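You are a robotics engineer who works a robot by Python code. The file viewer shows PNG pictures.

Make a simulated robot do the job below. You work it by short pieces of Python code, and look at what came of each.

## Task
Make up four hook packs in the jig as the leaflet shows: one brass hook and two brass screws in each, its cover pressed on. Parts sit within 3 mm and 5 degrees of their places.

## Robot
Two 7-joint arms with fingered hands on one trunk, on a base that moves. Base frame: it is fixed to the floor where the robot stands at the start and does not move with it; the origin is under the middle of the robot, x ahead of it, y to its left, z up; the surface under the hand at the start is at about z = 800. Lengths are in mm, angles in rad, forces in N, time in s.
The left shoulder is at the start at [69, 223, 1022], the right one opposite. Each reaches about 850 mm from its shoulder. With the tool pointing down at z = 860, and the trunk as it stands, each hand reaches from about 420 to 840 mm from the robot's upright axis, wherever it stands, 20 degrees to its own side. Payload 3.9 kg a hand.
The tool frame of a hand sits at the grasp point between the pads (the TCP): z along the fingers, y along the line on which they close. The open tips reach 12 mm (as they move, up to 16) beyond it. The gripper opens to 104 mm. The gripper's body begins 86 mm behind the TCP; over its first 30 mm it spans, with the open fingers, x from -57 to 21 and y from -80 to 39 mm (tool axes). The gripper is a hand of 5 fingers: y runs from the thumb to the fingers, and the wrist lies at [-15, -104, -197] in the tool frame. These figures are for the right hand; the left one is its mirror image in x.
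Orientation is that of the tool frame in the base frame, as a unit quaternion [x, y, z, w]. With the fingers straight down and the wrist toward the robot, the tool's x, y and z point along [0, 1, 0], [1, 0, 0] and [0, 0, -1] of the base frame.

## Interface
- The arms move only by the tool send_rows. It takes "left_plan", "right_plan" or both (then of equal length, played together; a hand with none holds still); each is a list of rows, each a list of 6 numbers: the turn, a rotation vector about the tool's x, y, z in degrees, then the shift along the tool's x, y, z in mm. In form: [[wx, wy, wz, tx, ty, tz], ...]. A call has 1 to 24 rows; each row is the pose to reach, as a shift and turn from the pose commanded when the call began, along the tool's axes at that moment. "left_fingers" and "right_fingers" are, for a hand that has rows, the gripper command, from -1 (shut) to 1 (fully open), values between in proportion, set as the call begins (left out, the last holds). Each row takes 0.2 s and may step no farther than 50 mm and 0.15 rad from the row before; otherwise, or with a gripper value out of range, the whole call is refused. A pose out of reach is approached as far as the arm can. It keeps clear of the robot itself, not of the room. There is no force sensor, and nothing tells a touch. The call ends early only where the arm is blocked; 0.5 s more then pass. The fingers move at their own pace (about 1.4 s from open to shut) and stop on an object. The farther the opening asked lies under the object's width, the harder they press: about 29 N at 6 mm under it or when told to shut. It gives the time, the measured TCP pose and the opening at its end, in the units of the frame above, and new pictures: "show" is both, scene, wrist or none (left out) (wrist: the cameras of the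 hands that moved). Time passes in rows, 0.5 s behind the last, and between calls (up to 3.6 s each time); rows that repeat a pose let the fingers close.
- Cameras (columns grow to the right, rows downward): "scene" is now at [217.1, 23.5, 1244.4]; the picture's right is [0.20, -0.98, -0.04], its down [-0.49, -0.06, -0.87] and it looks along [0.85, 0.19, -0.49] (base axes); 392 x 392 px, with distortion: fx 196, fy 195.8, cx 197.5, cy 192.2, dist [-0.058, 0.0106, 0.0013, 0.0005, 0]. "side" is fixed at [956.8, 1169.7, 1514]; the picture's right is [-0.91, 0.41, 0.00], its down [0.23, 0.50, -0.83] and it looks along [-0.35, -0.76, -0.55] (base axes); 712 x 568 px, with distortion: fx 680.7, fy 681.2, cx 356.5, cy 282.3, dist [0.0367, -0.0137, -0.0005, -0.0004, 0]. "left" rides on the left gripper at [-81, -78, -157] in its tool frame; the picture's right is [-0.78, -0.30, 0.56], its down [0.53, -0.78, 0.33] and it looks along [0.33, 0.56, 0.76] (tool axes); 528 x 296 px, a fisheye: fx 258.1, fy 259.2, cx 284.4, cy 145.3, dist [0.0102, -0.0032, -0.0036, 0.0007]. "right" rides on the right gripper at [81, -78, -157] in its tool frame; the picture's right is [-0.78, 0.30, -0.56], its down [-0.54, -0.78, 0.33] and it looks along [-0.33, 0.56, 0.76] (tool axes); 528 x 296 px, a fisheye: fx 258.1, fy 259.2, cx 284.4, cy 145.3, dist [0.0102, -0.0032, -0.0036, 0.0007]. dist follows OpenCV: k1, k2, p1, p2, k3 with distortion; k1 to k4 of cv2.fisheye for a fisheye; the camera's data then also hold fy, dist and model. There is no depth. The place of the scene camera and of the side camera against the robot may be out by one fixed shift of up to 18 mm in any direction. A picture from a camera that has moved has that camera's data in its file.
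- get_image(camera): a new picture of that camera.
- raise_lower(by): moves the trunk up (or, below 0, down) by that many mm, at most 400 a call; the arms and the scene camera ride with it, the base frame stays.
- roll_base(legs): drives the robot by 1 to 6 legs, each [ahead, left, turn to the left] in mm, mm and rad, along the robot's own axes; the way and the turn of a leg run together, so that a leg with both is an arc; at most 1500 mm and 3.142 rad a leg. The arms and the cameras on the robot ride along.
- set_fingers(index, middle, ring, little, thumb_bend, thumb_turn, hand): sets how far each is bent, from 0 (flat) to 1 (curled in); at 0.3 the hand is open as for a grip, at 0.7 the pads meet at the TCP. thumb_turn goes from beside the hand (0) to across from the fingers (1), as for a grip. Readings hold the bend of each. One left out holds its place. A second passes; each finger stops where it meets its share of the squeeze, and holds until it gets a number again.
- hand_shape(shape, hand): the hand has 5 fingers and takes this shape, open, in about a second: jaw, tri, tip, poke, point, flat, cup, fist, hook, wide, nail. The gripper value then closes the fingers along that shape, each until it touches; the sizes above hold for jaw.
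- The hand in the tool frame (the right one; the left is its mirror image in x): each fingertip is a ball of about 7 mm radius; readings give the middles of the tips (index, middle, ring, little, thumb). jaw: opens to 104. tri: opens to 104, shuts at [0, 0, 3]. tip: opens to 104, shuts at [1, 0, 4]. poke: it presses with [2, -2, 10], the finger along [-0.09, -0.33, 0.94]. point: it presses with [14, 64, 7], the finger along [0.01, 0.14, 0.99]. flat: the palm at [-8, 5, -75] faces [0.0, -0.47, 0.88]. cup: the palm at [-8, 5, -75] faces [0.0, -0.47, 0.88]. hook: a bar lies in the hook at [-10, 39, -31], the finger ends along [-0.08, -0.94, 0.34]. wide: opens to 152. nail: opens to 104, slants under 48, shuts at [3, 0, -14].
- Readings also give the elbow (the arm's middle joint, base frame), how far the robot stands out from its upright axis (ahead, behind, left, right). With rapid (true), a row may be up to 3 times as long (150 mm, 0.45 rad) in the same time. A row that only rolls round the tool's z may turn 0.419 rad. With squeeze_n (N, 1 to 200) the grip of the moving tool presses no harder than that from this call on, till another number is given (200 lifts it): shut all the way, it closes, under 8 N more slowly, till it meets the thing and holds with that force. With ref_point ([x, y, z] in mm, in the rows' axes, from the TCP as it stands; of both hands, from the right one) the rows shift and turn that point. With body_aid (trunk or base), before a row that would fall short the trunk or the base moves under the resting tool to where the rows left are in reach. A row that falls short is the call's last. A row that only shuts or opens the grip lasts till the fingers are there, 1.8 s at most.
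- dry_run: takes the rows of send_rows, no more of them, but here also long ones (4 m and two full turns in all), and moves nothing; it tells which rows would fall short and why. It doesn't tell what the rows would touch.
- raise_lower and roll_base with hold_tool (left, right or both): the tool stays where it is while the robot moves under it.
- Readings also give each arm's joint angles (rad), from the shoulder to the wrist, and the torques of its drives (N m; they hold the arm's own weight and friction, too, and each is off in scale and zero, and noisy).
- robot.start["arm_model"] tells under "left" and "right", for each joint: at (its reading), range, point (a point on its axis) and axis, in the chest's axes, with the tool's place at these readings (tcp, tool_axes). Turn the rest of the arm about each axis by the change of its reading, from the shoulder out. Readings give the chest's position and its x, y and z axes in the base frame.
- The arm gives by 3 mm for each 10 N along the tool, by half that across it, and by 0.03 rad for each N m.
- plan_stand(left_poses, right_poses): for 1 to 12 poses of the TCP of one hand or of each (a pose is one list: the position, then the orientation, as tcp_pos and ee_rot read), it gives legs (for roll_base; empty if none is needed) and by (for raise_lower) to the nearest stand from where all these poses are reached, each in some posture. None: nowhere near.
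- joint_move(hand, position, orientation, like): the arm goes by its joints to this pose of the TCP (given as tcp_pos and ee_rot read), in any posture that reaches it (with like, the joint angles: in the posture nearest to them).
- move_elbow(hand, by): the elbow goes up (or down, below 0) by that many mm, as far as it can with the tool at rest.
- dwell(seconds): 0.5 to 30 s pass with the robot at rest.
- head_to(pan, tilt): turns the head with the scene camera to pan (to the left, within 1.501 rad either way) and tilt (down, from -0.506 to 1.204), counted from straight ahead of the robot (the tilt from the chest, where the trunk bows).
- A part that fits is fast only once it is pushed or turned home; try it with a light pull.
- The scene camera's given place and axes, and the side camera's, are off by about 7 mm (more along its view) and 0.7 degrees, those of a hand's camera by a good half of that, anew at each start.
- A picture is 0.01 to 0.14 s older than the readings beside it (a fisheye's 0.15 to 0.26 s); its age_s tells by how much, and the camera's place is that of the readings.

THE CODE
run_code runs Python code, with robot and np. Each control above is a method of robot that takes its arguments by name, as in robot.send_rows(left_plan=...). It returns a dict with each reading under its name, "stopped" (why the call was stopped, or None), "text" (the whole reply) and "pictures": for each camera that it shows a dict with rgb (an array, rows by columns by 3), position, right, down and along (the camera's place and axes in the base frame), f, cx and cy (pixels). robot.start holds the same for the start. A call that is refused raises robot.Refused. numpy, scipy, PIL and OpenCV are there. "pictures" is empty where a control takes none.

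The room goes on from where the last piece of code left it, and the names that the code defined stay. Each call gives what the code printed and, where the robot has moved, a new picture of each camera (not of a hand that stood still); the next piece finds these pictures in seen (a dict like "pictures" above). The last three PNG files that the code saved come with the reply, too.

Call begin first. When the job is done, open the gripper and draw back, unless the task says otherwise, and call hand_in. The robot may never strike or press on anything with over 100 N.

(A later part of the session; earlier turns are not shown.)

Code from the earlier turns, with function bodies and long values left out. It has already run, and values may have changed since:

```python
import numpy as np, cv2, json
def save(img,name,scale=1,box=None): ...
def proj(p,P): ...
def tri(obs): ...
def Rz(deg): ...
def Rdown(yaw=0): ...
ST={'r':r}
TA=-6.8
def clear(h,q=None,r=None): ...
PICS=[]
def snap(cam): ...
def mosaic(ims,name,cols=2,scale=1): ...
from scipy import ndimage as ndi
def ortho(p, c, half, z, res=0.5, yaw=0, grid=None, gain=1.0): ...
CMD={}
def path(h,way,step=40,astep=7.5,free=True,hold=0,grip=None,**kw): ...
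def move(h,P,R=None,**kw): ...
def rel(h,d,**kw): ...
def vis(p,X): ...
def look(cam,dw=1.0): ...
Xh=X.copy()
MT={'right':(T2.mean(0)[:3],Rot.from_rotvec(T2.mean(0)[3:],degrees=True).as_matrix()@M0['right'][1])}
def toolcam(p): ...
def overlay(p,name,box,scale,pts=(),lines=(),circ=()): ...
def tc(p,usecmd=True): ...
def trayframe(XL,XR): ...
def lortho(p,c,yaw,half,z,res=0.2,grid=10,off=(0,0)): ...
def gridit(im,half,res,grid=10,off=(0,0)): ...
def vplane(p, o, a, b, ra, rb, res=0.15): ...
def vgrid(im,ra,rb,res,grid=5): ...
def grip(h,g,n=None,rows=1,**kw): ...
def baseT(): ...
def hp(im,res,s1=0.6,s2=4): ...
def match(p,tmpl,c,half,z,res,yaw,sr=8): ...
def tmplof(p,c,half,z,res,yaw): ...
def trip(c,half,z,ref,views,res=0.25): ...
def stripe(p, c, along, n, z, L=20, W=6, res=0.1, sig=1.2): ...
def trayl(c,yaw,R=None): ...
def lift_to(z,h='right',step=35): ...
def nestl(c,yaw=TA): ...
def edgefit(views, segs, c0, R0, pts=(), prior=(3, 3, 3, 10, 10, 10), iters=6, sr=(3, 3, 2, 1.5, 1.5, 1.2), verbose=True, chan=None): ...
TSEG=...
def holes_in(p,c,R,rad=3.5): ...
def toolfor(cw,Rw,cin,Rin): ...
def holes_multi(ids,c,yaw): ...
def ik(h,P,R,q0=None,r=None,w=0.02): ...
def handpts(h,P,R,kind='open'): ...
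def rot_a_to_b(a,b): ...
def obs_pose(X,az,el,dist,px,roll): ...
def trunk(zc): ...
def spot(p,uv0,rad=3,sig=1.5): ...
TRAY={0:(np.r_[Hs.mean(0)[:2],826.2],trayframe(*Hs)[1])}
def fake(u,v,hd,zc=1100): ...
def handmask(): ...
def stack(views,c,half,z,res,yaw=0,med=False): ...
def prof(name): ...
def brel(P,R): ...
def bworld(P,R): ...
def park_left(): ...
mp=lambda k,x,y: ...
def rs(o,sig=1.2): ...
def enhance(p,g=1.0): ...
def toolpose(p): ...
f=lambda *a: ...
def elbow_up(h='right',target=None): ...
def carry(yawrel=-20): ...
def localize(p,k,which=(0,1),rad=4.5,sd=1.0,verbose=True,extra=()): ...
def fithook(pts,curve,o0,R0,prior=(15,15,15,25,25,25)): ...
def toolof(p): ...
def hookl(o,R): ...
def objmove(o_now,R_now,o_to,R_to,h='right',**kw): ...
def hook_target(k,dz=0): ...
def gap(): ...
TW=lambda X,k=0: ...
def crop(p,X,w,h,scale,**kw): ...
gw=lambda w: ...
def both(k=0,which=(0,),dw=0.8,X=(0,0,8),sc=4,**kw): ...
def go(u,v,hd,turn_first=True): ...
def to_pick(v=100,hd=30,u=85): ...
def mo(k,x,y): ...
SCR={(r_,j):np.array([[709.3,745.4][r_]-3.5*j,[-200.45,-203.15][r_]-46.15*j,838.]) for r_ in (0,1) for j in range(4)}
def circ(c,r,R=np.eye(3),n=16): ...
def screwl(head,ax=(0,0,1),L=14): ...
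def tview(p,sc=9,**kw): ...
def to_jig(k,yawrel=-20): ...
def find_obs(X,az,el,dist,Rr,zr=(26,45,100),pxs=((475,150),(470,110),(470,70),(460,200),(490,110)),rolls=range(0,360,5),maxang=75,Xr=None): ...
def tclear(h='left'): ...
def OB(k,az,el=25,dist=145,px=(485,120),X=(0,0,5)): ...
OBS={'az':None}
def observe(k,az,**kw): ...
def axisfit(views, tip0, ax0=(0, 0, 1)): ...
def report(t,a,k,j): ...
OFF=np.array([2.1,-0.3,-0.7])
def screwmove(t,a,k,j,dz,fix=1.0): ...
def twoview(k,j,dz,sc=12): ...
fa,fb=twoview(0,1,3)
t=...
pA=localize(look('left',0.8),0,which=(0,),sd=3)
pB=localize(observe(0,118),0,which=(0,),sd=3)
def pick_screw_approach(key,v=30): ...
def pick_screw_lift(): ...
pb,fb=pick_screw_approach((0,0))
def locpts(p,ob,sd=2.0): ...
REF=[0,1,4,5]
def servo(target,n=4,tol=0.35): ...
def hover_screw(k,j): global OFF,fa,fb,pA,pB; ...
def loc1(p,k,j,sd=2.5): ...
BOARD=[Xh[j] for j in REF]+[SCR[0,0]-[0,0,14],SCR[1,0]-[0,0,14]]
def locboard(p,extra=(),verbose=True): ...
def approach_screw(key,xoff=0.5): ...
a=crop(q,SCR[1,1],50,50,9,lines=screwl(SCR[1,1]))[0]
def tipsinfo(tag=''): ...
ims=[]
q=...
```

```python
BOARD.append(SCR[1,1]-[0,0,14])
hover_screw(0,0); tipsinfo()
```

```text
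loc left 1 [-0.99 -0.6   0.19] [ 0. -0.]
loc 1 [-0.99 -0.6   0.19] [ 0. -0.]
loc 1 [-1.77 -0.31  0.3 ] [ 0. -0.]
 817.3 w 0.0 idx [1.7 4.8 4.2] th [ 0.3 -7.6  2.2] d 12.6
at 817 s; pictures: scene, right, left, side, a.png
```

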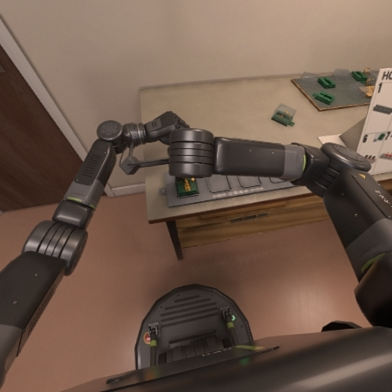

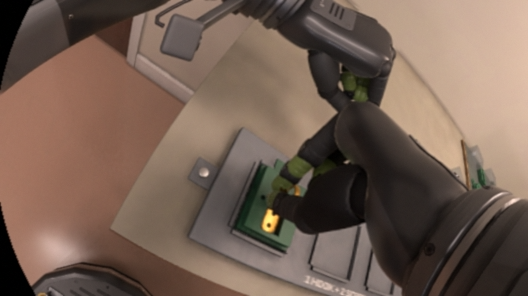

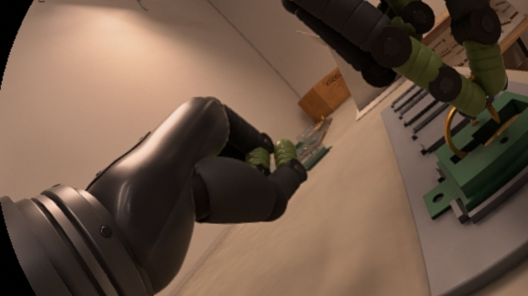

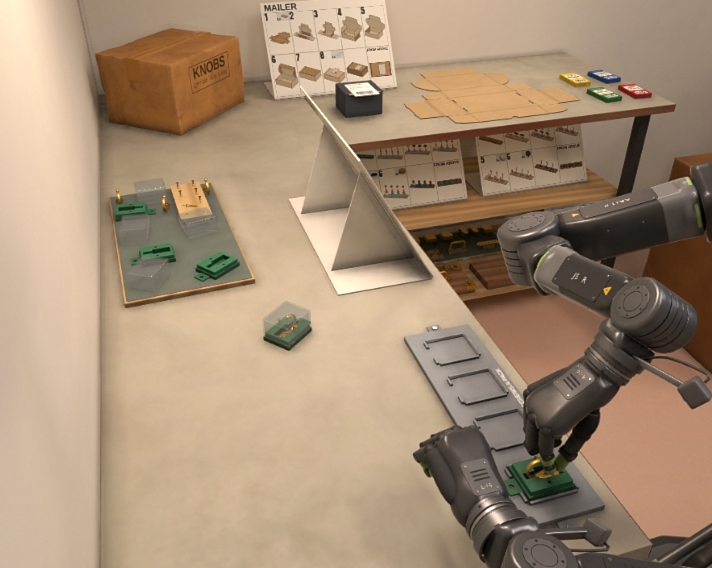

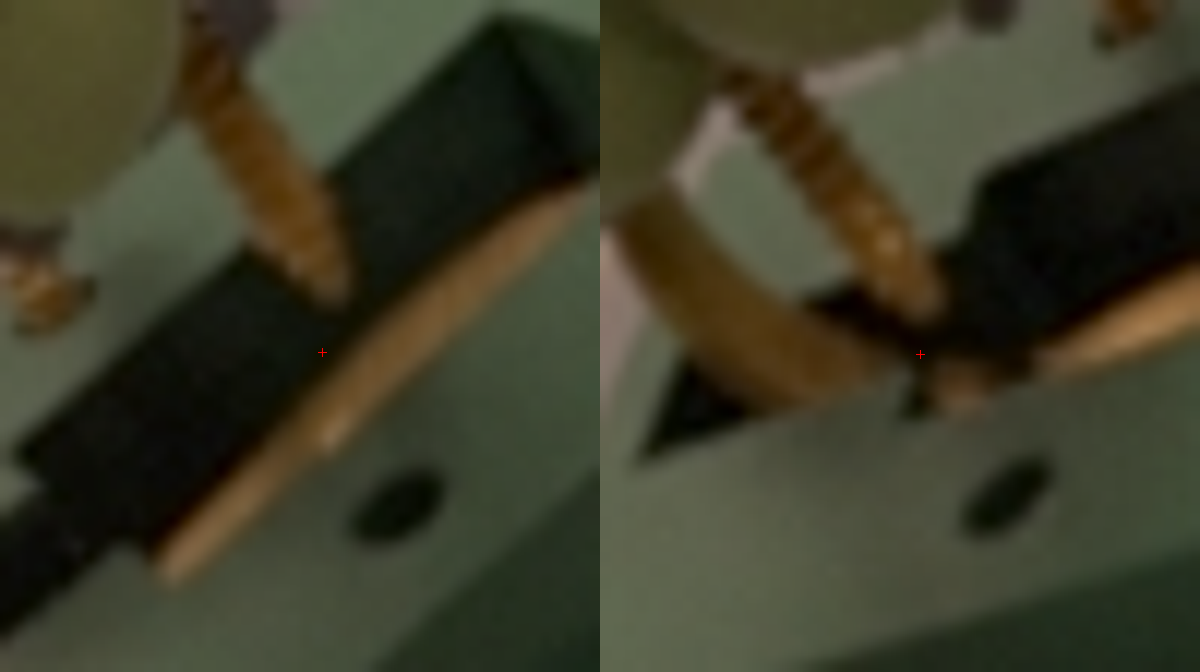

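```python
def fit2(k,j,tA,sA,tB,sB):
    global t,a
    Hk=trayl(*TRAY[k])[1][j]
    t,a=axisfit([(pA,None if tA is None else fa(*tA),[fa(*q) for q in sA]),(pB,None if tB is None else fb(*tB),[fb(*q) for q in sB])],Hk+[0,0,5]); report(t,a,k,j)
    P,R=CMD['right']; print('tip in tool',R.T@(t+OFF-P),'head',R.T@(t+OFF+a*25-P))
def step2(k,j,dz=2.5,fix=0.8):
    global pA,pB,fa,fb
    Pn,Rn=screwmove(t,a,k,j,dz,fix)
    path('right',[(Pn+[0,0,3],Rn),(Pn,None)],step=3,astep=3,free=False)
    if OBS['az']<90: pA=loc1(look('left',0.8),k,j); pB=loc1(observe(k,118),k,j)
    else: pB=loc1(look('left',0.8),k,j); pA=loc1(observe(k,74),k,j)
    fa,fb=twoview(k,j,dz)
fit2(0,0,(343,305),[(213,80),(255,152),(297,225)],(936,314),[(765,95),(818,160),(880,240)])
step2(0,0)
```

```text
axisfit res [-0.   1.  -0.1  0.1  0.1  0.2 -1.  -0.4  0.4  0.3] sd [0.06 0.14 0.19] [0.51 1.05]
tip-hole (u,v,z) [-1.73 -0.03  8.67] tilt deg (u,v) [1.7  3.69]
tip in tool [ 0.2  -1.78 22.58] head [ 1.87 -1.03 -2.36]
loc 1 [-1.78 -0.3   0.29] [ 0. -0.]
loc 1 [-0.57 -0.27 -0.02] [-0.  0.]
at 822 s; pictures: scene, right, left, side, a.png
```

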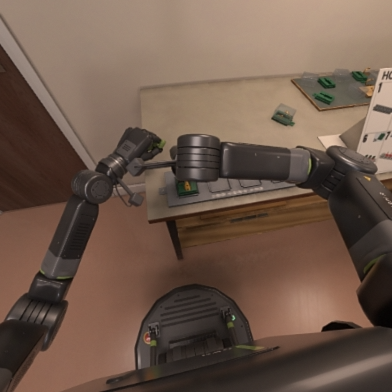

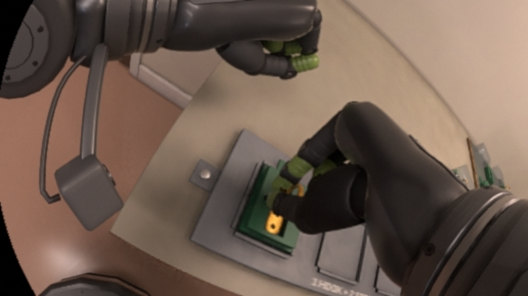

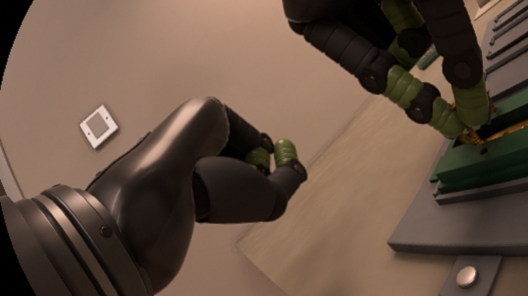

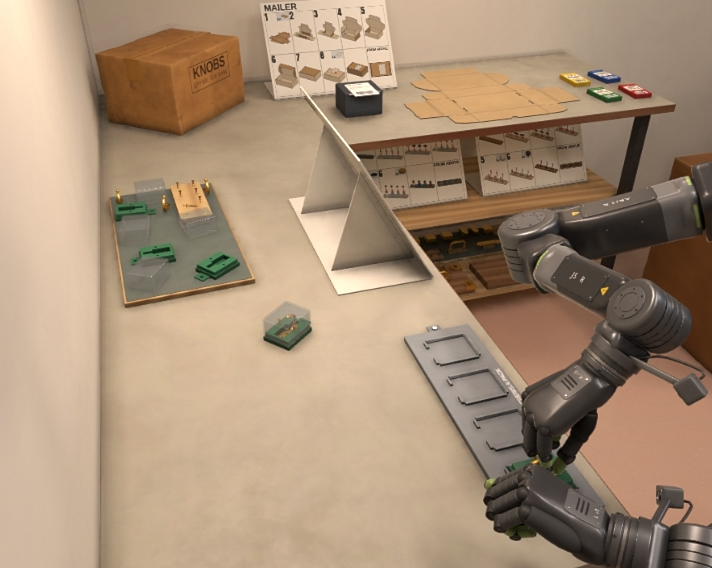

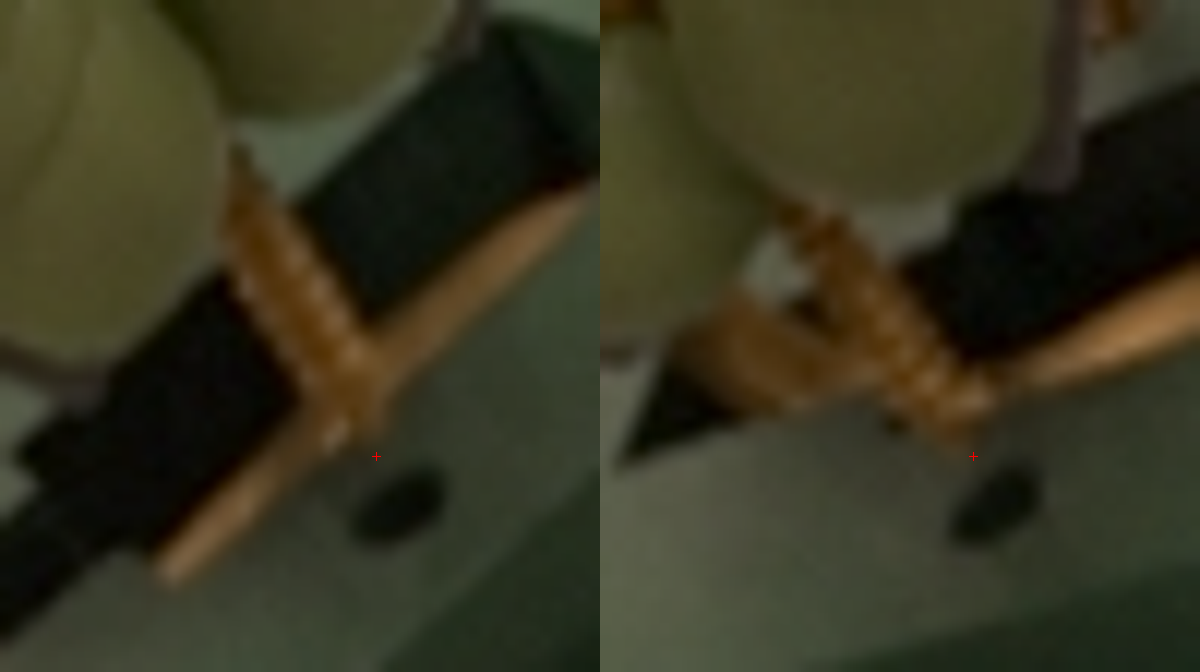

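```python
fit2(0,0,(372,441),[(250,225),(292,295),(332,362)],(968,452),[(815,235),(868,310),(915,380)])
def insert(k,j,depth=9.0):
    Hk=trayl(*TRAY[k])[1][j]; d=Hk-t; z=d[2]; d[2]=0
    assert np.linalg.norm(d)<1.5,d
    P,R=CMD['right']
    path('right',[(P+d*0.8+[0,0,z*0.5],None),(P+d*0.8+[0,0,z-depth],None)],step=1.5,free=False)
    p=tc(look('left',0.8)); pp=pA if OBS['az']<90 else pB; q=dict(pp); q['rgb']=p['rgb']
    return crop(q,Hk+[0,0,8],60,66,7,pts=[Hk],lines=[[Hk,Hk+[0,0,25-depth]]])[0]
save(insert(0,0),'a.png'); tipsinfo()
```

```text
axisfit res [ 0.8 -0.7 -0.5  0.3  1.  -0.3  0.7  0.1  0.2 -0.6] sd [0.07 0.14 0.2 ] [0.53 1.12]
tip-hole (u,v,z) [-0.08  0.41  3.22] tilt deg (u,v) [1.56 1.49]
tip in tool [ 0.64 -1.86 21.94] head [ 2.63 -0.57 -2.95]
 825.1 w 0.0 idx [1.7 4.8 4.2] th [ 0.3 -7.6  2.2] d 12.6
at 825 s; pictures: scene, right, side, a.png
```

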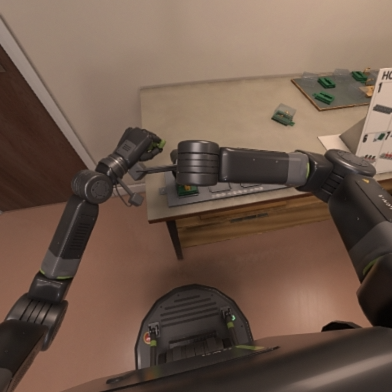

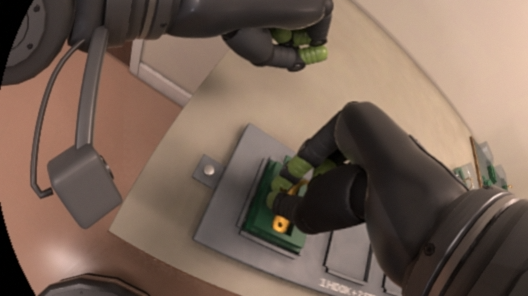

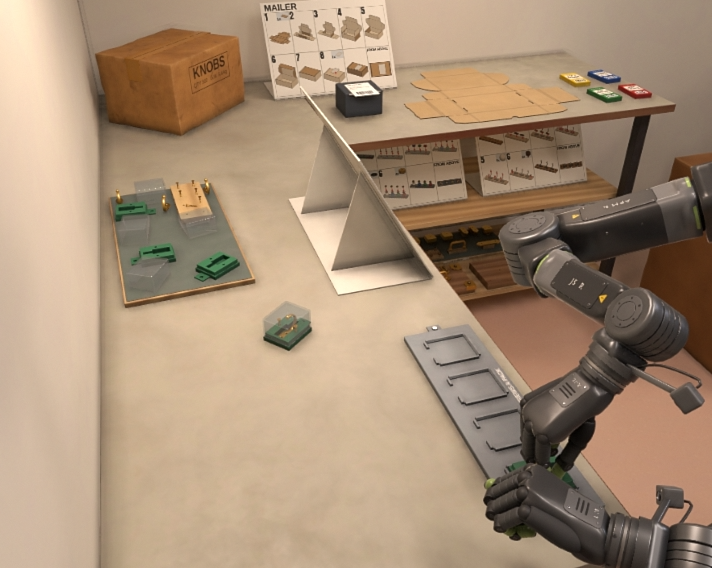

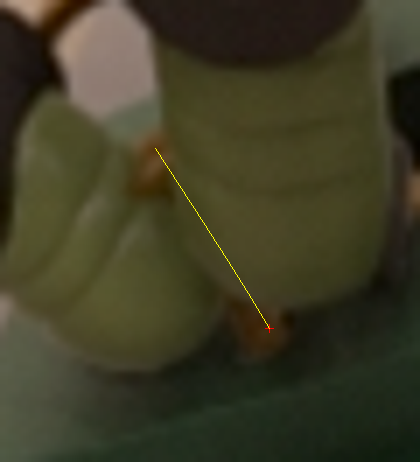

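```python
def release_check(k,js=(0,1)):
    grip('right',gw(17)); rel('right',[0,0,50],step=8)
    pp=pA if OBS['az']<90 else pB; q=dict(pp); q['rgb']=look('left',0.8)['rgb']; Hh=trayl(*TRAY[k])[1]
    ln=[]
    for j in js: ln+=[[Hh[j],Hh[j]+[0,0,11.7]],circ(Hh[j]+[0,0,11.7],3.8)]
    ln+=hookl(*hook_target(k))[0][2:]
    A=crop(q,TW((0,0,8),k),100,90,6,lines=ln)[0]
    pr=tc(look('right',0)); B=crop(pr,TW((0,0,8),k),90,90,6,lines=ln)[0]; mosaic([A,B],'a.png',2)
release_check(0)
```

```text
at 829 s; pictures: scene, right, side, a.png
```

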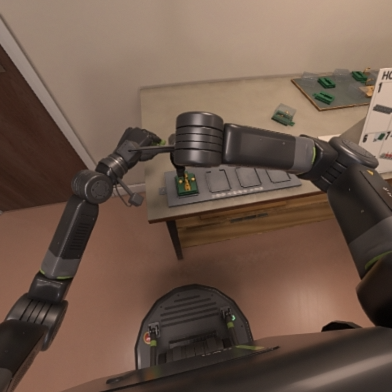

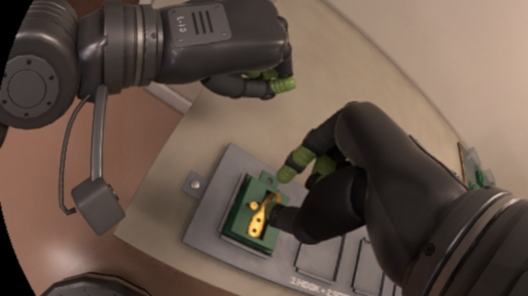

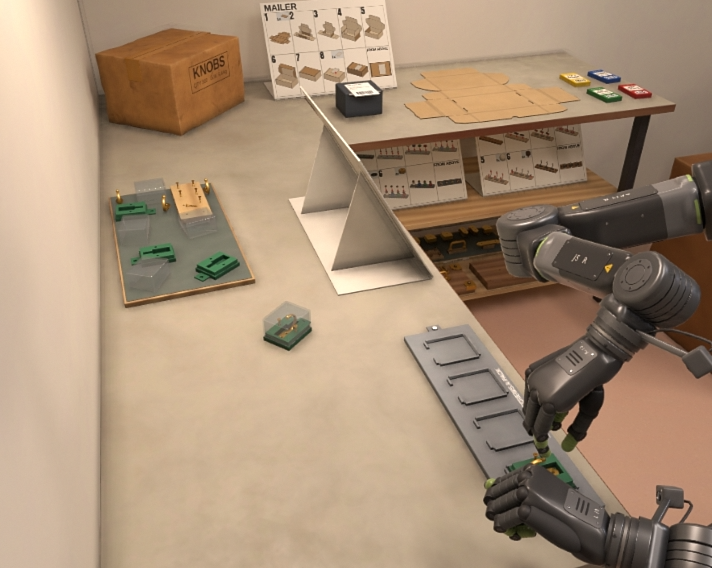

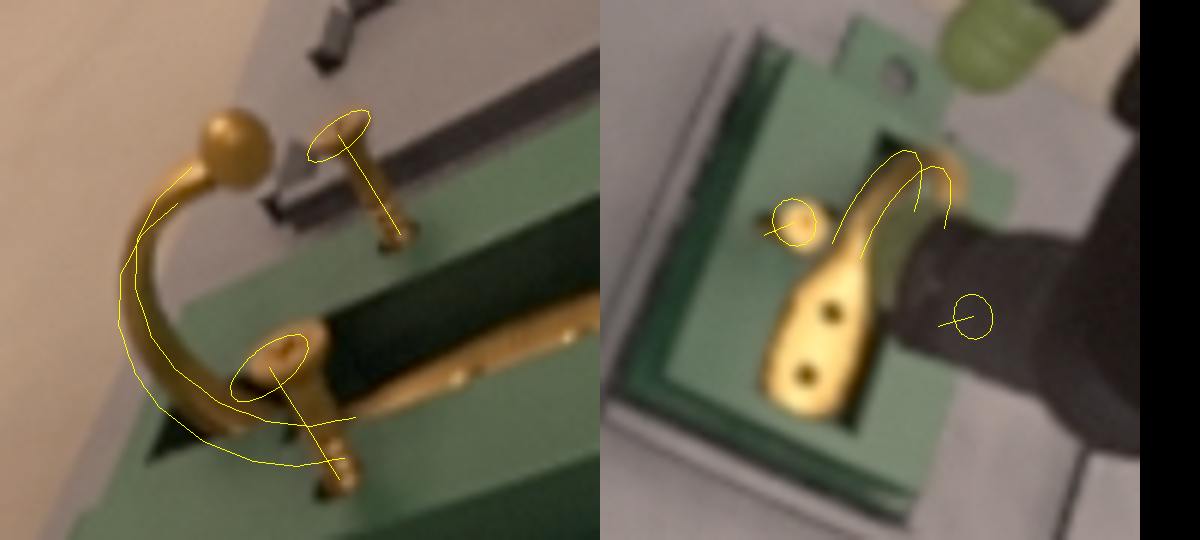

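```python
rel('right',[0,0,25]); 
qB=tc(look('left')); qA=tc(observe(0,74))
path('right',[(TW((40,-75,75)),Rdown(TA))]); qR=tc(look('right'))
def chk(p,X,w,h,sc): return crop(p,X,w,h,sc)
A,fa=crop(qA,TW((0,0,6)),80,76,9); B,fb=crop(qB,TW((0,0,6)),76,76,9); mosaic([A,B],'a.png',2)
save(gridit(ortho(enhance(qR),TW((0,0,0)),(35,30),838,0.1,TRAY[0][1]),(35,30),0.1,5),'b.png')
print(Rz(TRAY[0][1]).T@(qR['position']-TW((0,0,0))))
```

```text
[-43.65  10.85 239.92]
at 836 s; pictures: scene, right, left, side, a.png, b.png
```

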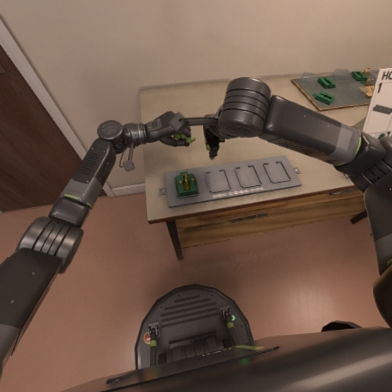

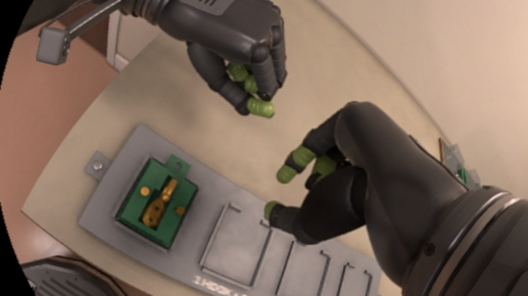

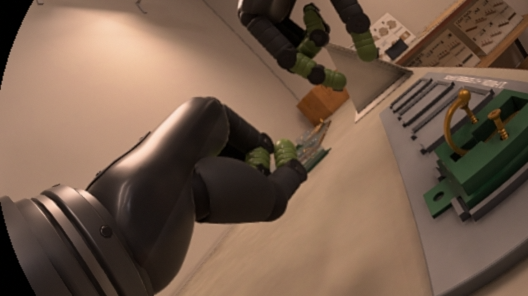

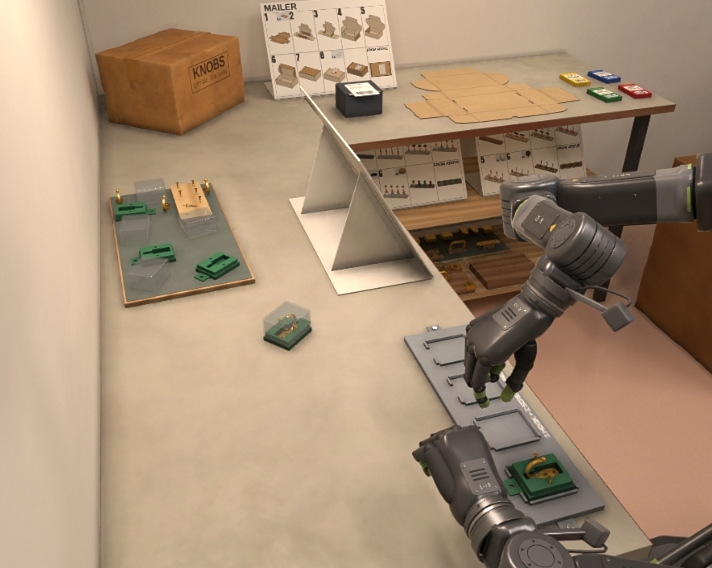

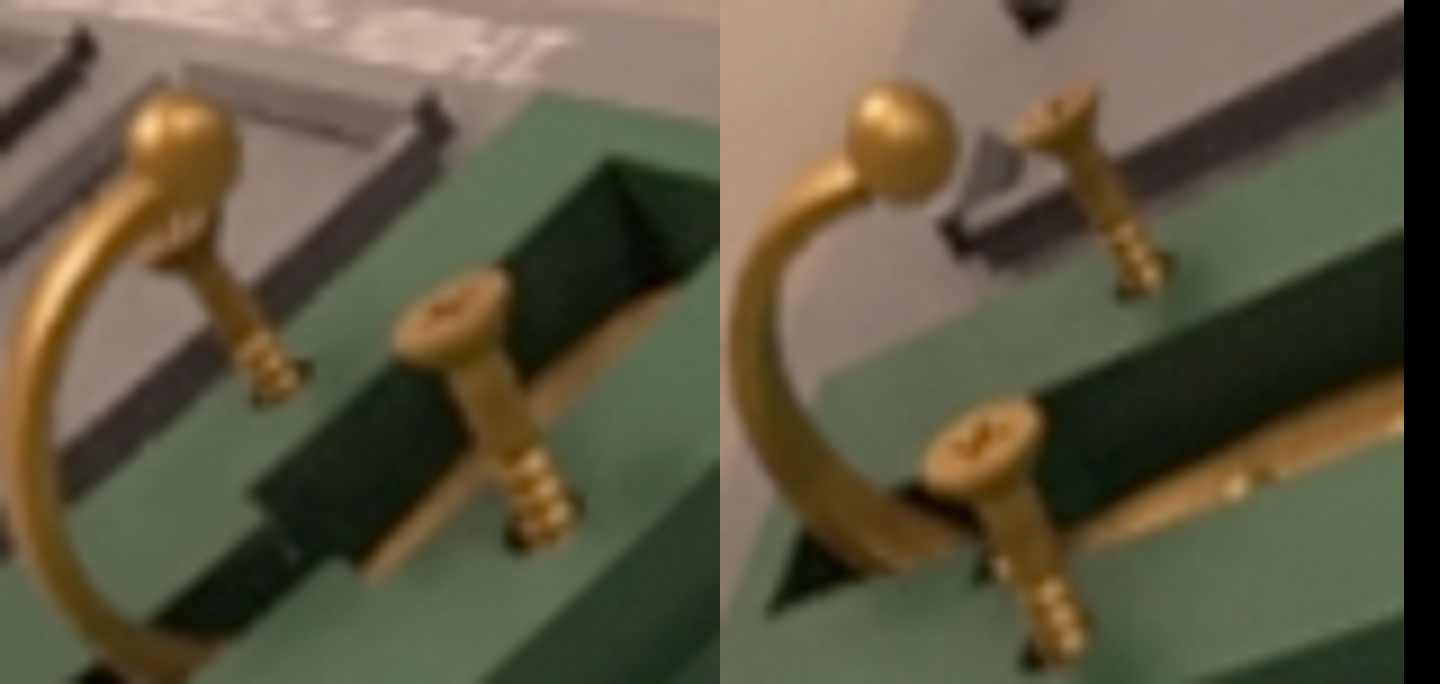

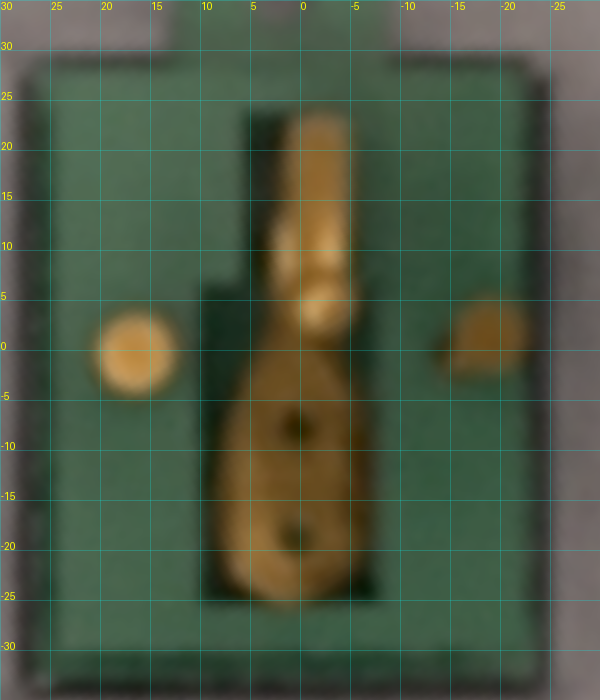

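```python
fb0=fb; fb=lambda x,y:fb0(x-720,y)
Hh=trayl(*TRAY[0])[1]
for j,sA,sB in [(0,[(452,315),(483,382),(512,443),(542,508)],[(982,443),(1013,522),(1036,583),(1056,638)]),(1,[(178,228),(207,275),(240,325),(276,381)],[(1060,115),(1090,176),(1115,226),(1140,276)])]:
    t_,a_=axisfit([(qA,None,[fa(*q) for q in sA]),(qB,None,[fb(*q) for q in sB])],Hh[j]); report(t_,a_,0,j)
print(tri([(qA,fa(452,315)),(qB,fb(982,443))]),tri([(qA,fa(541,524)),(qB,fb(1053,650))]))
```

```text
axisfit res [ 0.  -0.1  0.1 -0.  -0.2  0.3  0.2 -0.3] sd [ 2.26  3.1  19.35] [4.55 1.82]
tip-hole (u,v,z) [ 0.91 -0.44 -0.64] tilt deg (u,v) [-7.01 -9.43]
axisfit res [ 0.2 -0.3  0.1  0.1  0.1 -0.1 -0.   0. ] sd [ 0.76  3.42 19.51] [3.81 2.1 ]
tip-hole (u,v,z) [ 1.63 -0.66 -0.66] tilt deg (u,v) [ -2.24 -10.5 ]
(array([489.18, 723.18, 837.43]), [array([0.1, 0.1]), array([-0.1, -0.2])]) (array([491.25, 725.  , 825.66]), [array([0.4, 0.5]), array([-0.2, -0.6])])
at 836 s; pictures: none, as the robot has not moved
```

```python
TRAY[0]=(TW((1.4,0.2,0)),TRAY[0][1]); Hh=trayl(*TRAY[0])[1]; OFF=np.zeros(3)
def locedge(p,k,idx=(0,1,2,3,4,5,6,7,10,11)):
    # shift the camera so that the tray's top edges fit
    c,yaw=TRAY[k]; c1,R1=edgefit([(p,list(idx))],TSEG,c,Rz(yaw),prior=(1.5,1.5,1.5,.05,.05,.3),verbose=False,sr=(3,2.5,2,1.5,1.2),iters=4)
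    q=dict(p); q['position']=p['position']-(c1-c); q['loc']=c-c1; print('locedge',q['loc']); return q
head=Hh[0]+Rz(TRAY[0][1])@[-1.7,-1.5,11.8]
grip('right',gw(16),n=3)
T=head+[0,0,1.0]-Rdown(TA)@[0.5,0.3,0]
path('right',[(T+[0,0,55],Rdown(TA)),(T+[0,0,12],None)],step=15)
q=locedge(tc(look('right')),0,(2,7,10,11)); e=toolof(q)[0]-(T+[0,0,12]); print(e,gap())
rel('right',np.array([0,0,-12])-e*[1,1,0.5],step=4)
q=tc(look('right')); ql=tc(look('left',0))
mosaic([crop(ql,head,80,76,7,lines=[circ(head,3.6)])[0],crop(q,head,60,60,9,lines=[circ(head,3.6)]+trayl(*TRAY[0])[0])[0]],'a.png',2); print(toolof(q)[0]-T)
```

```text
locedge [ 0.53 -0.72 -0.39]
[ 0.61 -1.59 -0.26] 40.333042857783994
[-0.28  0.32 -0.04]
at 843 s; pictures: scene, right, side, a.png
```

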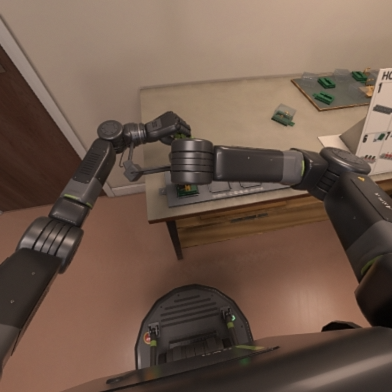

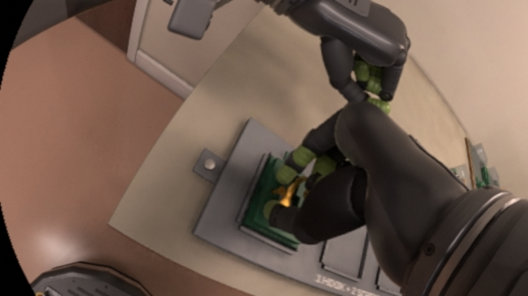

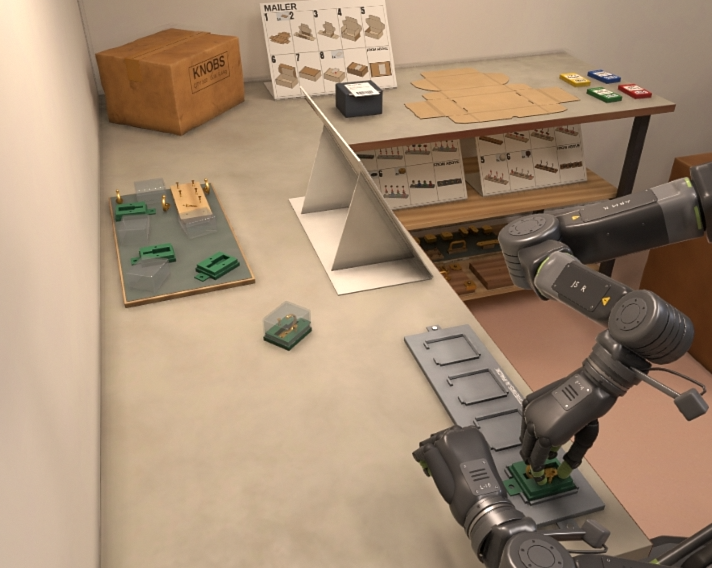

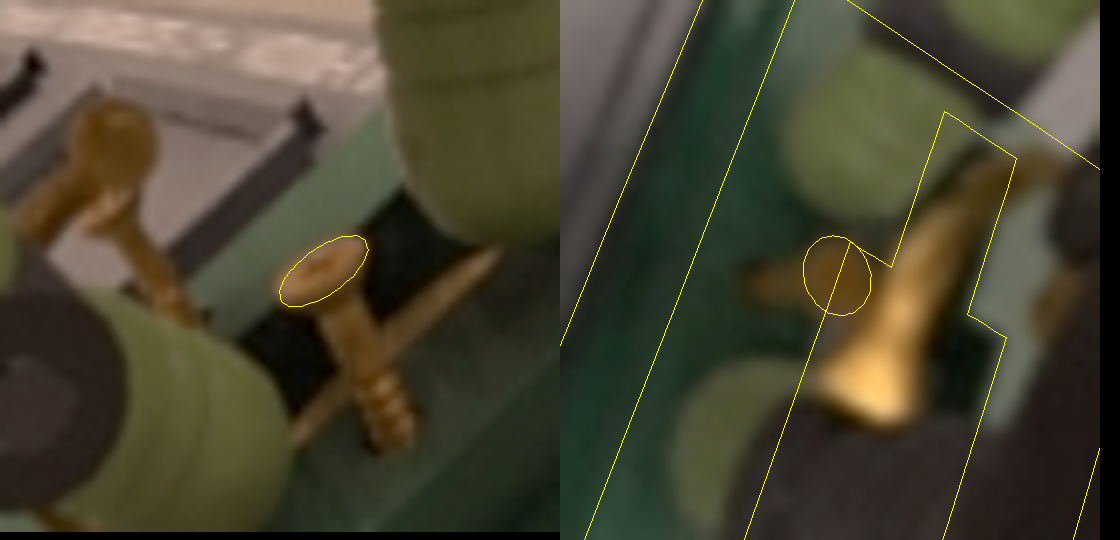

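```python
def lview(sc=7,j=0,k=0):
    p=tc(look('left',0.7)); Hk=trayl(*TRAY[k])[1][j]; return crop(p,Hk+[0,0,7],60,60,sc,lines=[[Hk,Hk+[0,0,11.8]],circ(Hk+[0,0,11.8],3.6)])[0]
ims=[]
grip('right',gw(3.0),n=2); tipsinfo(); ims.append(lview())
rel('right',Rz(TA)@[2.0,1.8,0],step=0.7); ims.append(lview()); tipsinfo()
grip('right',gw(14)); ims.append(lview())
q=tc(look('right',2)); ims.append(crop(q,Hh[0]+[0,0,11.8],46,46,9,lines=[circ(Hh[0]+[0,0,11.8],3.6)])[0]); print(toolof(q)[0]-T)
mosaic(ims,'a.png',2)
```

```text
844.0 w 2.9 idx [1.2 6.5 4.2] th [  0.7 -10.8   3. ] d 17.3
 846.9 w 0.7 idx [1.2 6.5 4.2] th [  0.5 -11.4   3. ] d 18.0
[ 2.21  2.77 -0.07]
at 851 s; pictures: scene, right, side, a.png
```

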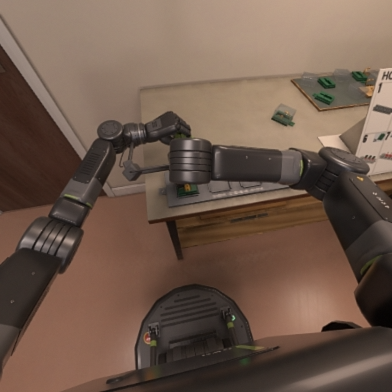

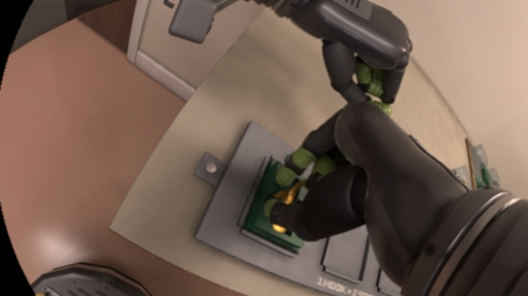

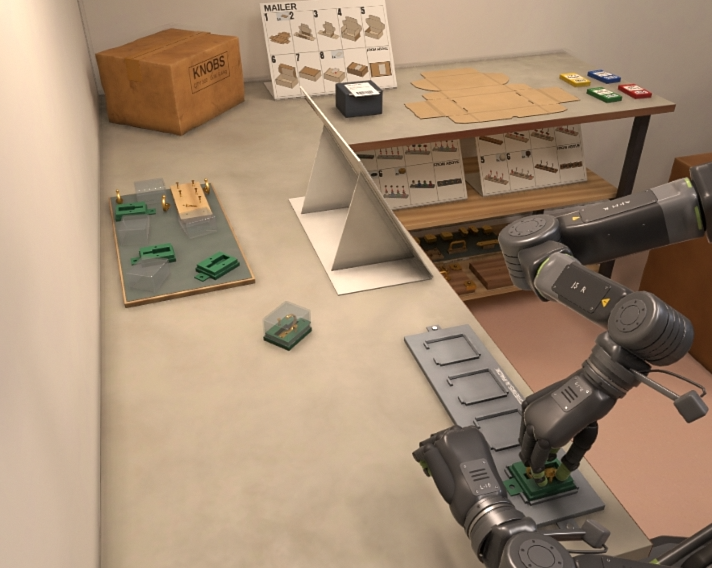

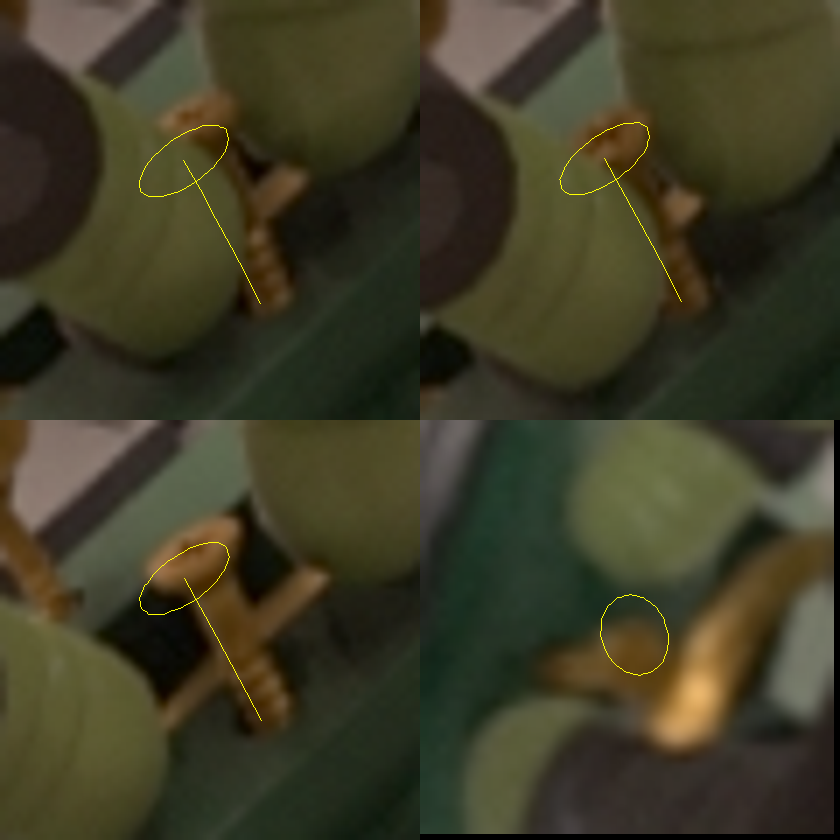

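```python
def topview(k,show=True,z=50):
    c,yaw=TRAY[k]; R=Rdown(yaw); Pc=c+[0,0,z+165.6]; P=Pc-R@MT['right'][0]
    if CMD['right'][0][2]<c[2]+44: rel('right',[0,0,c[2]+52-CMD['right'][0][2]],step=10)
    move('right',P,R,step=25)
    q=locedge(tc(look('right',0.8)),k,(0,1,2,3,4,5,6,7,10,11)); res=0.1; out=[]
    im=ortho(q,c,(36,30),c[2]+11.5,res,yaw).astype(float); br=np.clip((im[:,:,0]-0.75*im[:,:,1])/(im[:,:,1]+20),0,0.45)
    yy,xx=np.mgrid[:im.shape[0],:im.shape[1]]; A=36-yy*res; B=30-xx*res
    for s_ in (17.5,-17.5):
        cu,cv=0,s_
        for it in range(4):
            w=(br>0.2)*((A-cu)**2+(B-cv)**2<5.5**2)
            if w.sum()<200: break
            cu,cv=(w*A).sum()/w.sum(),(w*B).sum()/w.sum()
        out.append((cu,cv-s_,2*np.sqrt(w.sum()/np.pi)*res))
    print('heads du,dv,dia',np.round(out,2).tolist())
    return gridit(ortho(enhance(q),c,(36,30),c[2]+11.5,0.12,yaw),(36,30),0.12,5),np.array(out),q
im0,o0_,_=topview(0)
def nudge(k,j,off,to,w=26,push='thumb'):
    # move head j from offset off (u,v) to offset 'to' with the thumb tip
    c,yaw=TRAY[k]; Rt=Rz(yaw); R=Rdown(yaw); Hk=trayl(c,yaw)[1][j]
    d=np.array([to[0]-off[0],to[1]-off[1],0.]); L=np.linalg.norm(d); d/=L
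    ball=np.array([0,-(w/2+8.0),3.3]) if push=='thumb' else np.array([0.4,w/2+7.0,4.5]); rr=(8.0 if push=='thumb' else 7.0)+3.5
    end=Hk+Rt@(np.array([to[0],to[1],11.3])-d*rr)-R@ball; st=end-Rt@d*(L+2.5)
    grip('right',gw(w)); path('right',[(st+[0,0,40],R),(st+[0,0,18],None)],step=20)
    q=locedge(tc(look('right',0.7)),k,(2,7,10,11)); e=(toolof(q)[0]-(st+[0,0,18]))*[1,1,0.5]
    path('right',[(CMD['right'][0]-e+[0,0,-18],None)],step=5,free=False)
    ims=[lview(5,j,k)]
    rel('right',Rt@d*(L+2.5),step=0.4); ims.append(lview(5,j,k))
    rel('right',-Rt@d*4,step=0.7); ims.append(lview(5,j,k))
    return ims
ims=nudge(0,0,o0_[0],(0.4,0.4))
im1,o1_,_=topview(0); mosaic(ims,'a.png',3); mosaic([im0,im1],'b.png',2)
```

```text
locedge [ 1.19 -0.28 -1.77]
heads du,dv,dia [[-1.36, -1.46, 8.68], [0.53, -1.99, 7.92]]
locedge [ 0.86 -0.18 -0.69]
locedge [-2.4   0.03  0.14]
heads du,dv,dia [[-3.91, 0.66, 8.68], [-3.55, -2.13, 7.95]]
at 870 s; pictures: scene, right, side, a.png, b.png
```

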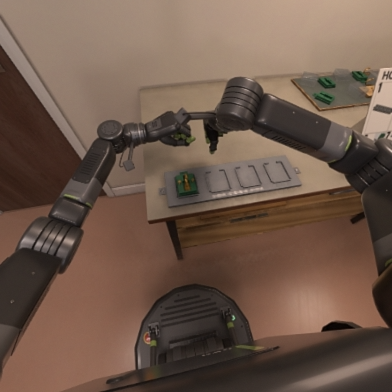

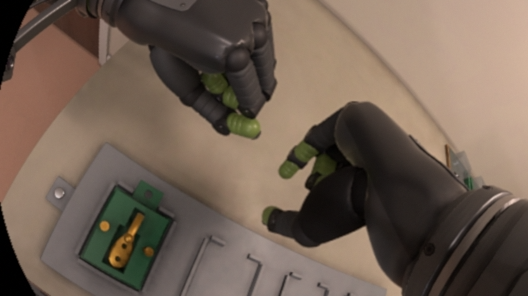

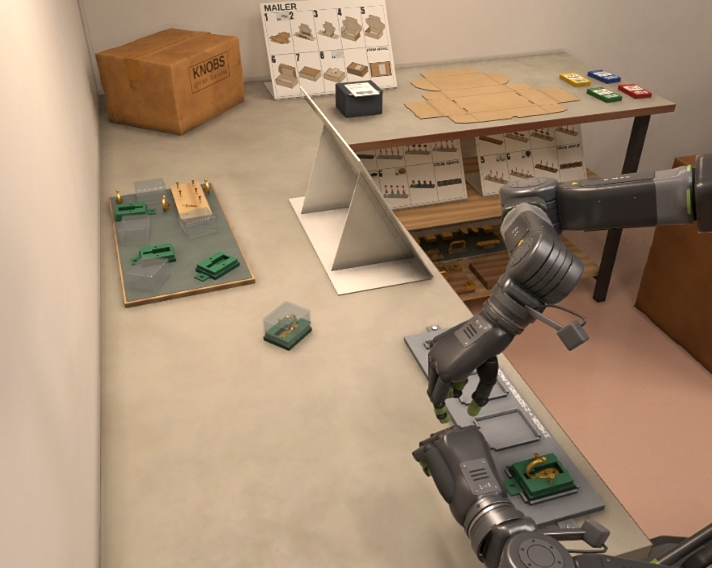

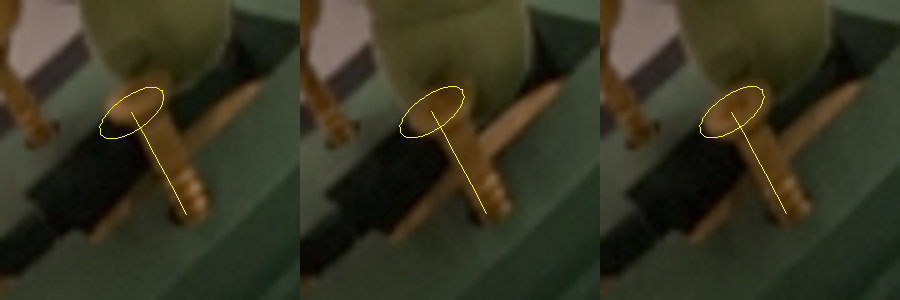

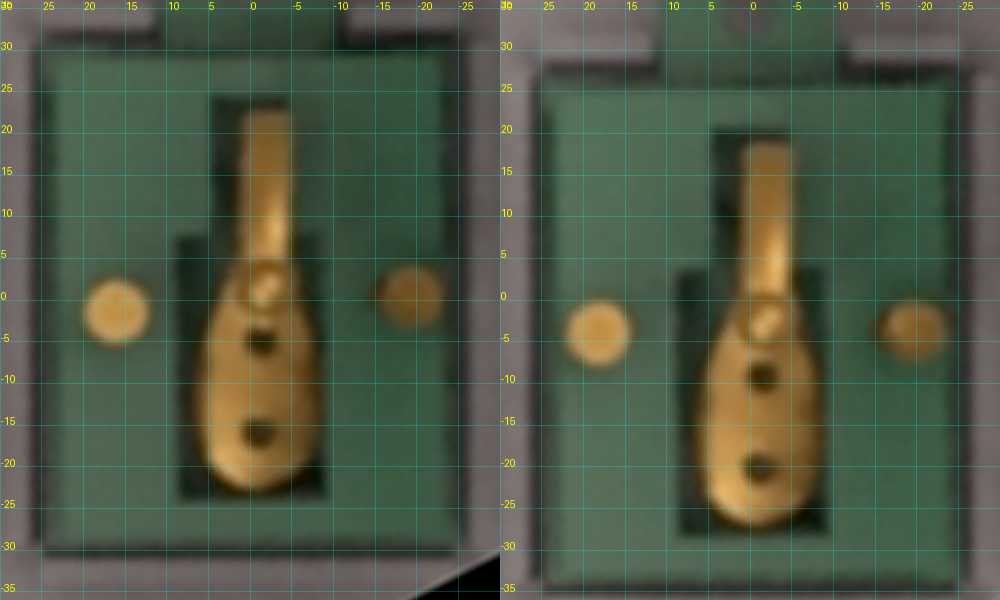

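```python
def locpocket(p,k):
    c,yaw=TRAY[k]; res=0.2; sr=6
    im=ortho(p,c,(29.4+sr,13+sr),c[2],res,yaw).astype(np.float32); g=np.clip((im[:,:,1]-im[:,:,0])/25,0,1)*np.clip((im[:,:,1]-18)/25,0,1)
    A,B=np.meshgrid(np.arange(29.4,-29.4,-res),np.arange(13,-13,-res),indexing='ij')
    T=1.-(((A>-26)&(A<8)&(abs(B)<9.9))|((A>=8)&(A<26)&(abs(B)<4.8))); T=ndi.gaussian_filter(T,2.5).astype(np.float32)
    M=cv2.matchTemplate(g.astype(np.float32),T,cv2.TM_CCOEFF_NORMED); v,u=np.unravel_index(M.argmax(),M.shape)
    sh=Rz(yaw)@[sr-v*res,sr-u*res,0]; q=dict(p); q['position']=p['position']-sh; q['loc']=-sh
    c1,R1=edgefit([(q,[3,4,5,6,7])],TSEG+[((-26,8,0),(-26,-8,0))],c,Rz(yaw),prior=(.5,.5,.05,.05,.05,.05),verbose=False,sr=(1.0,),iters=2) if False else (c,None)
    print('locpocket',q['loc'],round(float(M.max()),2)); return q
def topview(k,z=50):
    c,yaw=TRAY[k]; R=Rdown(yaw); Pc=c+[0,0,z+165.6]; P=Pc-R@MT['right'][0]
    if CMD['right'][0][2]<c[2]+44: rel('right',[0,0,c[2]+52-CMD['right'][0][2]],step=10)
    move('right',P,R,step=25)
    return topmeas(tc(look('right',0.8)),k)
def topmeas(p,k):
    c,yaw=TRAY[k]; q=locpocket(p,k); res=0.1; out=[]
    im=ortho(q,c,(36,30),c[2]+11.5,res,yaw).astype(float); br=np.clip((im[:,:,0]-0.75*im[:,:,1])/(im[:,:,1]+20),0,0.45)
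    yy,xx=np.mgrid[:im.shape[0],:im.shape[1]]; A=36-yy*res; B=30-xx*res
    for s_ in (17.5,-17.5):
        cu,cv=0,s_
        for it in range(4):
            w=(br>0.3)*((A-cu)**2+(B-cv)**2<5.2**2)
            if w.sum()<200: break
            cu,cv=(w*A).sum()/w.sum(),(w*B).sum()/w.sum()
        out.append((cu,cv-s_,2*np.sqrt(w.sum()/np.pi)*res))
    print('heads du,dv,dia',np.round(out,2).tolist())
    return gridit(ortho(enhance(q),c,(36,30),c[2]+11.5,0.12,yaw),(36,30),0.12,5),np.array(out),q
_,o1_,_=topmeas(tc(PICS[-1]),0)
ims=nudge(0,1,o1_[1],(0.0,0.5))
im2,o2_,_=topview(0); mosaic(ims,'a.png',3); save(im2,'b.png')
```

```text
locpocket [ 1.39 -0.17 -0.  ] 0.95
heads du,dv,dia [[-0.14, 0.9, 7.97], [0.22, -1.78, 7.24]]
locedge [ 2.48 -1.99 -6.04]
locpocket [ 1.29 -0.96 -0.  ] 0.95
heads du,dv,dia [[-0.27, 0.82, 7.87], [-1.76, 0.69, 8.06]]
at 884 s; pictures: scene, side, a.png, b.png
```

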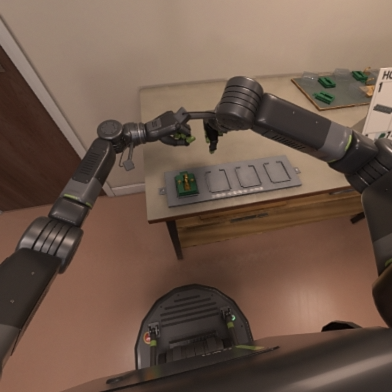

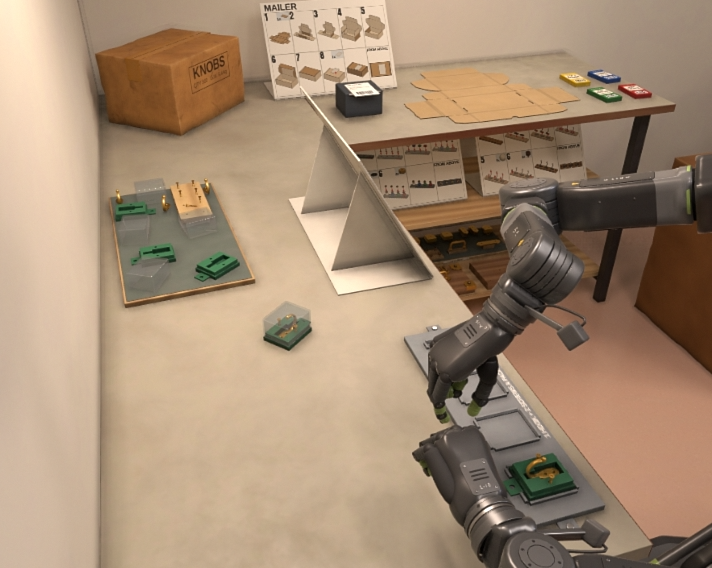

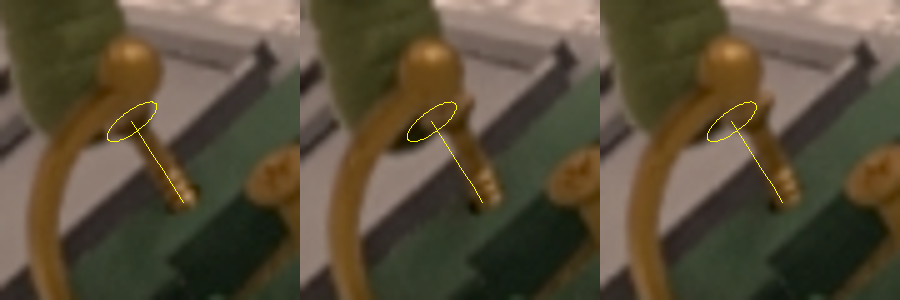

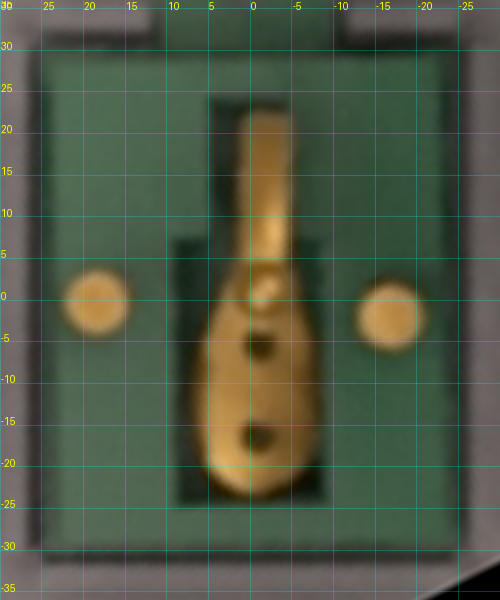

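```python
def nudge(k,j,off,to,woff,w=26,push=None):
    c,yaw=TRAY[k]; Rt=Rz(yaw); R=Rdown(yaw); Hk=trayl(c,yaw)[1][j]
    d=np.array([to[0]-off[0],to[1]-off[1],0.]); L=np.linalg.norm(d); d/=L
    push=push or ('thumb' if d[0]>-0.05 else 'index')
    ball=np.array([0,-(w/2+8.0),3.3]) if push=='thumb' else np.array([0.4,w/2+7.0,4.5]); rr=(8.0 if push=='thumb' else 7.0)+3.5
    end=Hk+Rt@(np.array([to[0],to[1],11.3])-d*rr)-R@ball-woff; st=end-Rt@d*(L+2.5)
    print('nudge',push,'tool rel tray',Rt.T@(st+woff-c))
    grip('right',gw(w)); path('right',[(st+[0,0,42],R),(st+[0,0,18],None)],step=20)
    e=toolof(tc(look('right',0.7)))[0]-(st+[0,0,18]); print('e',e)
    path('right',[(CMD['right'][0]-e*0.7+[0,0,-18],None)],step=5,free=False)
    ims=[lview(5,j,k)]
    rel('right',Rt@d*(L+2.5),step=0.4); ims.append(lview(5,j,k))
    rel('right',-Rt@d*4,step=0.7); ims.append(lview(5,j,k))
    return ims
ims=nudge(0,1,o2_[1],(0.3,0.2),np.array([1.0,-0.5,0]))
im2,o2_,q=topview(0); mosaic(ims,'a.png',3); save(im2,'b.png')
```

```text
nudge thumb tool rel tray [  5.63 -13.54  14.6 ]
e [ 0.27  0.4  -0.46]
locpocket [ 1.17 -0.34 -0.  ] 0.94
heads du,dv,dia [[-0.17, 0.82, 7.97], [-1.45, -1.46, 7.12]]
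at 898 s; pictures: scene, side, a.png, b.png
```

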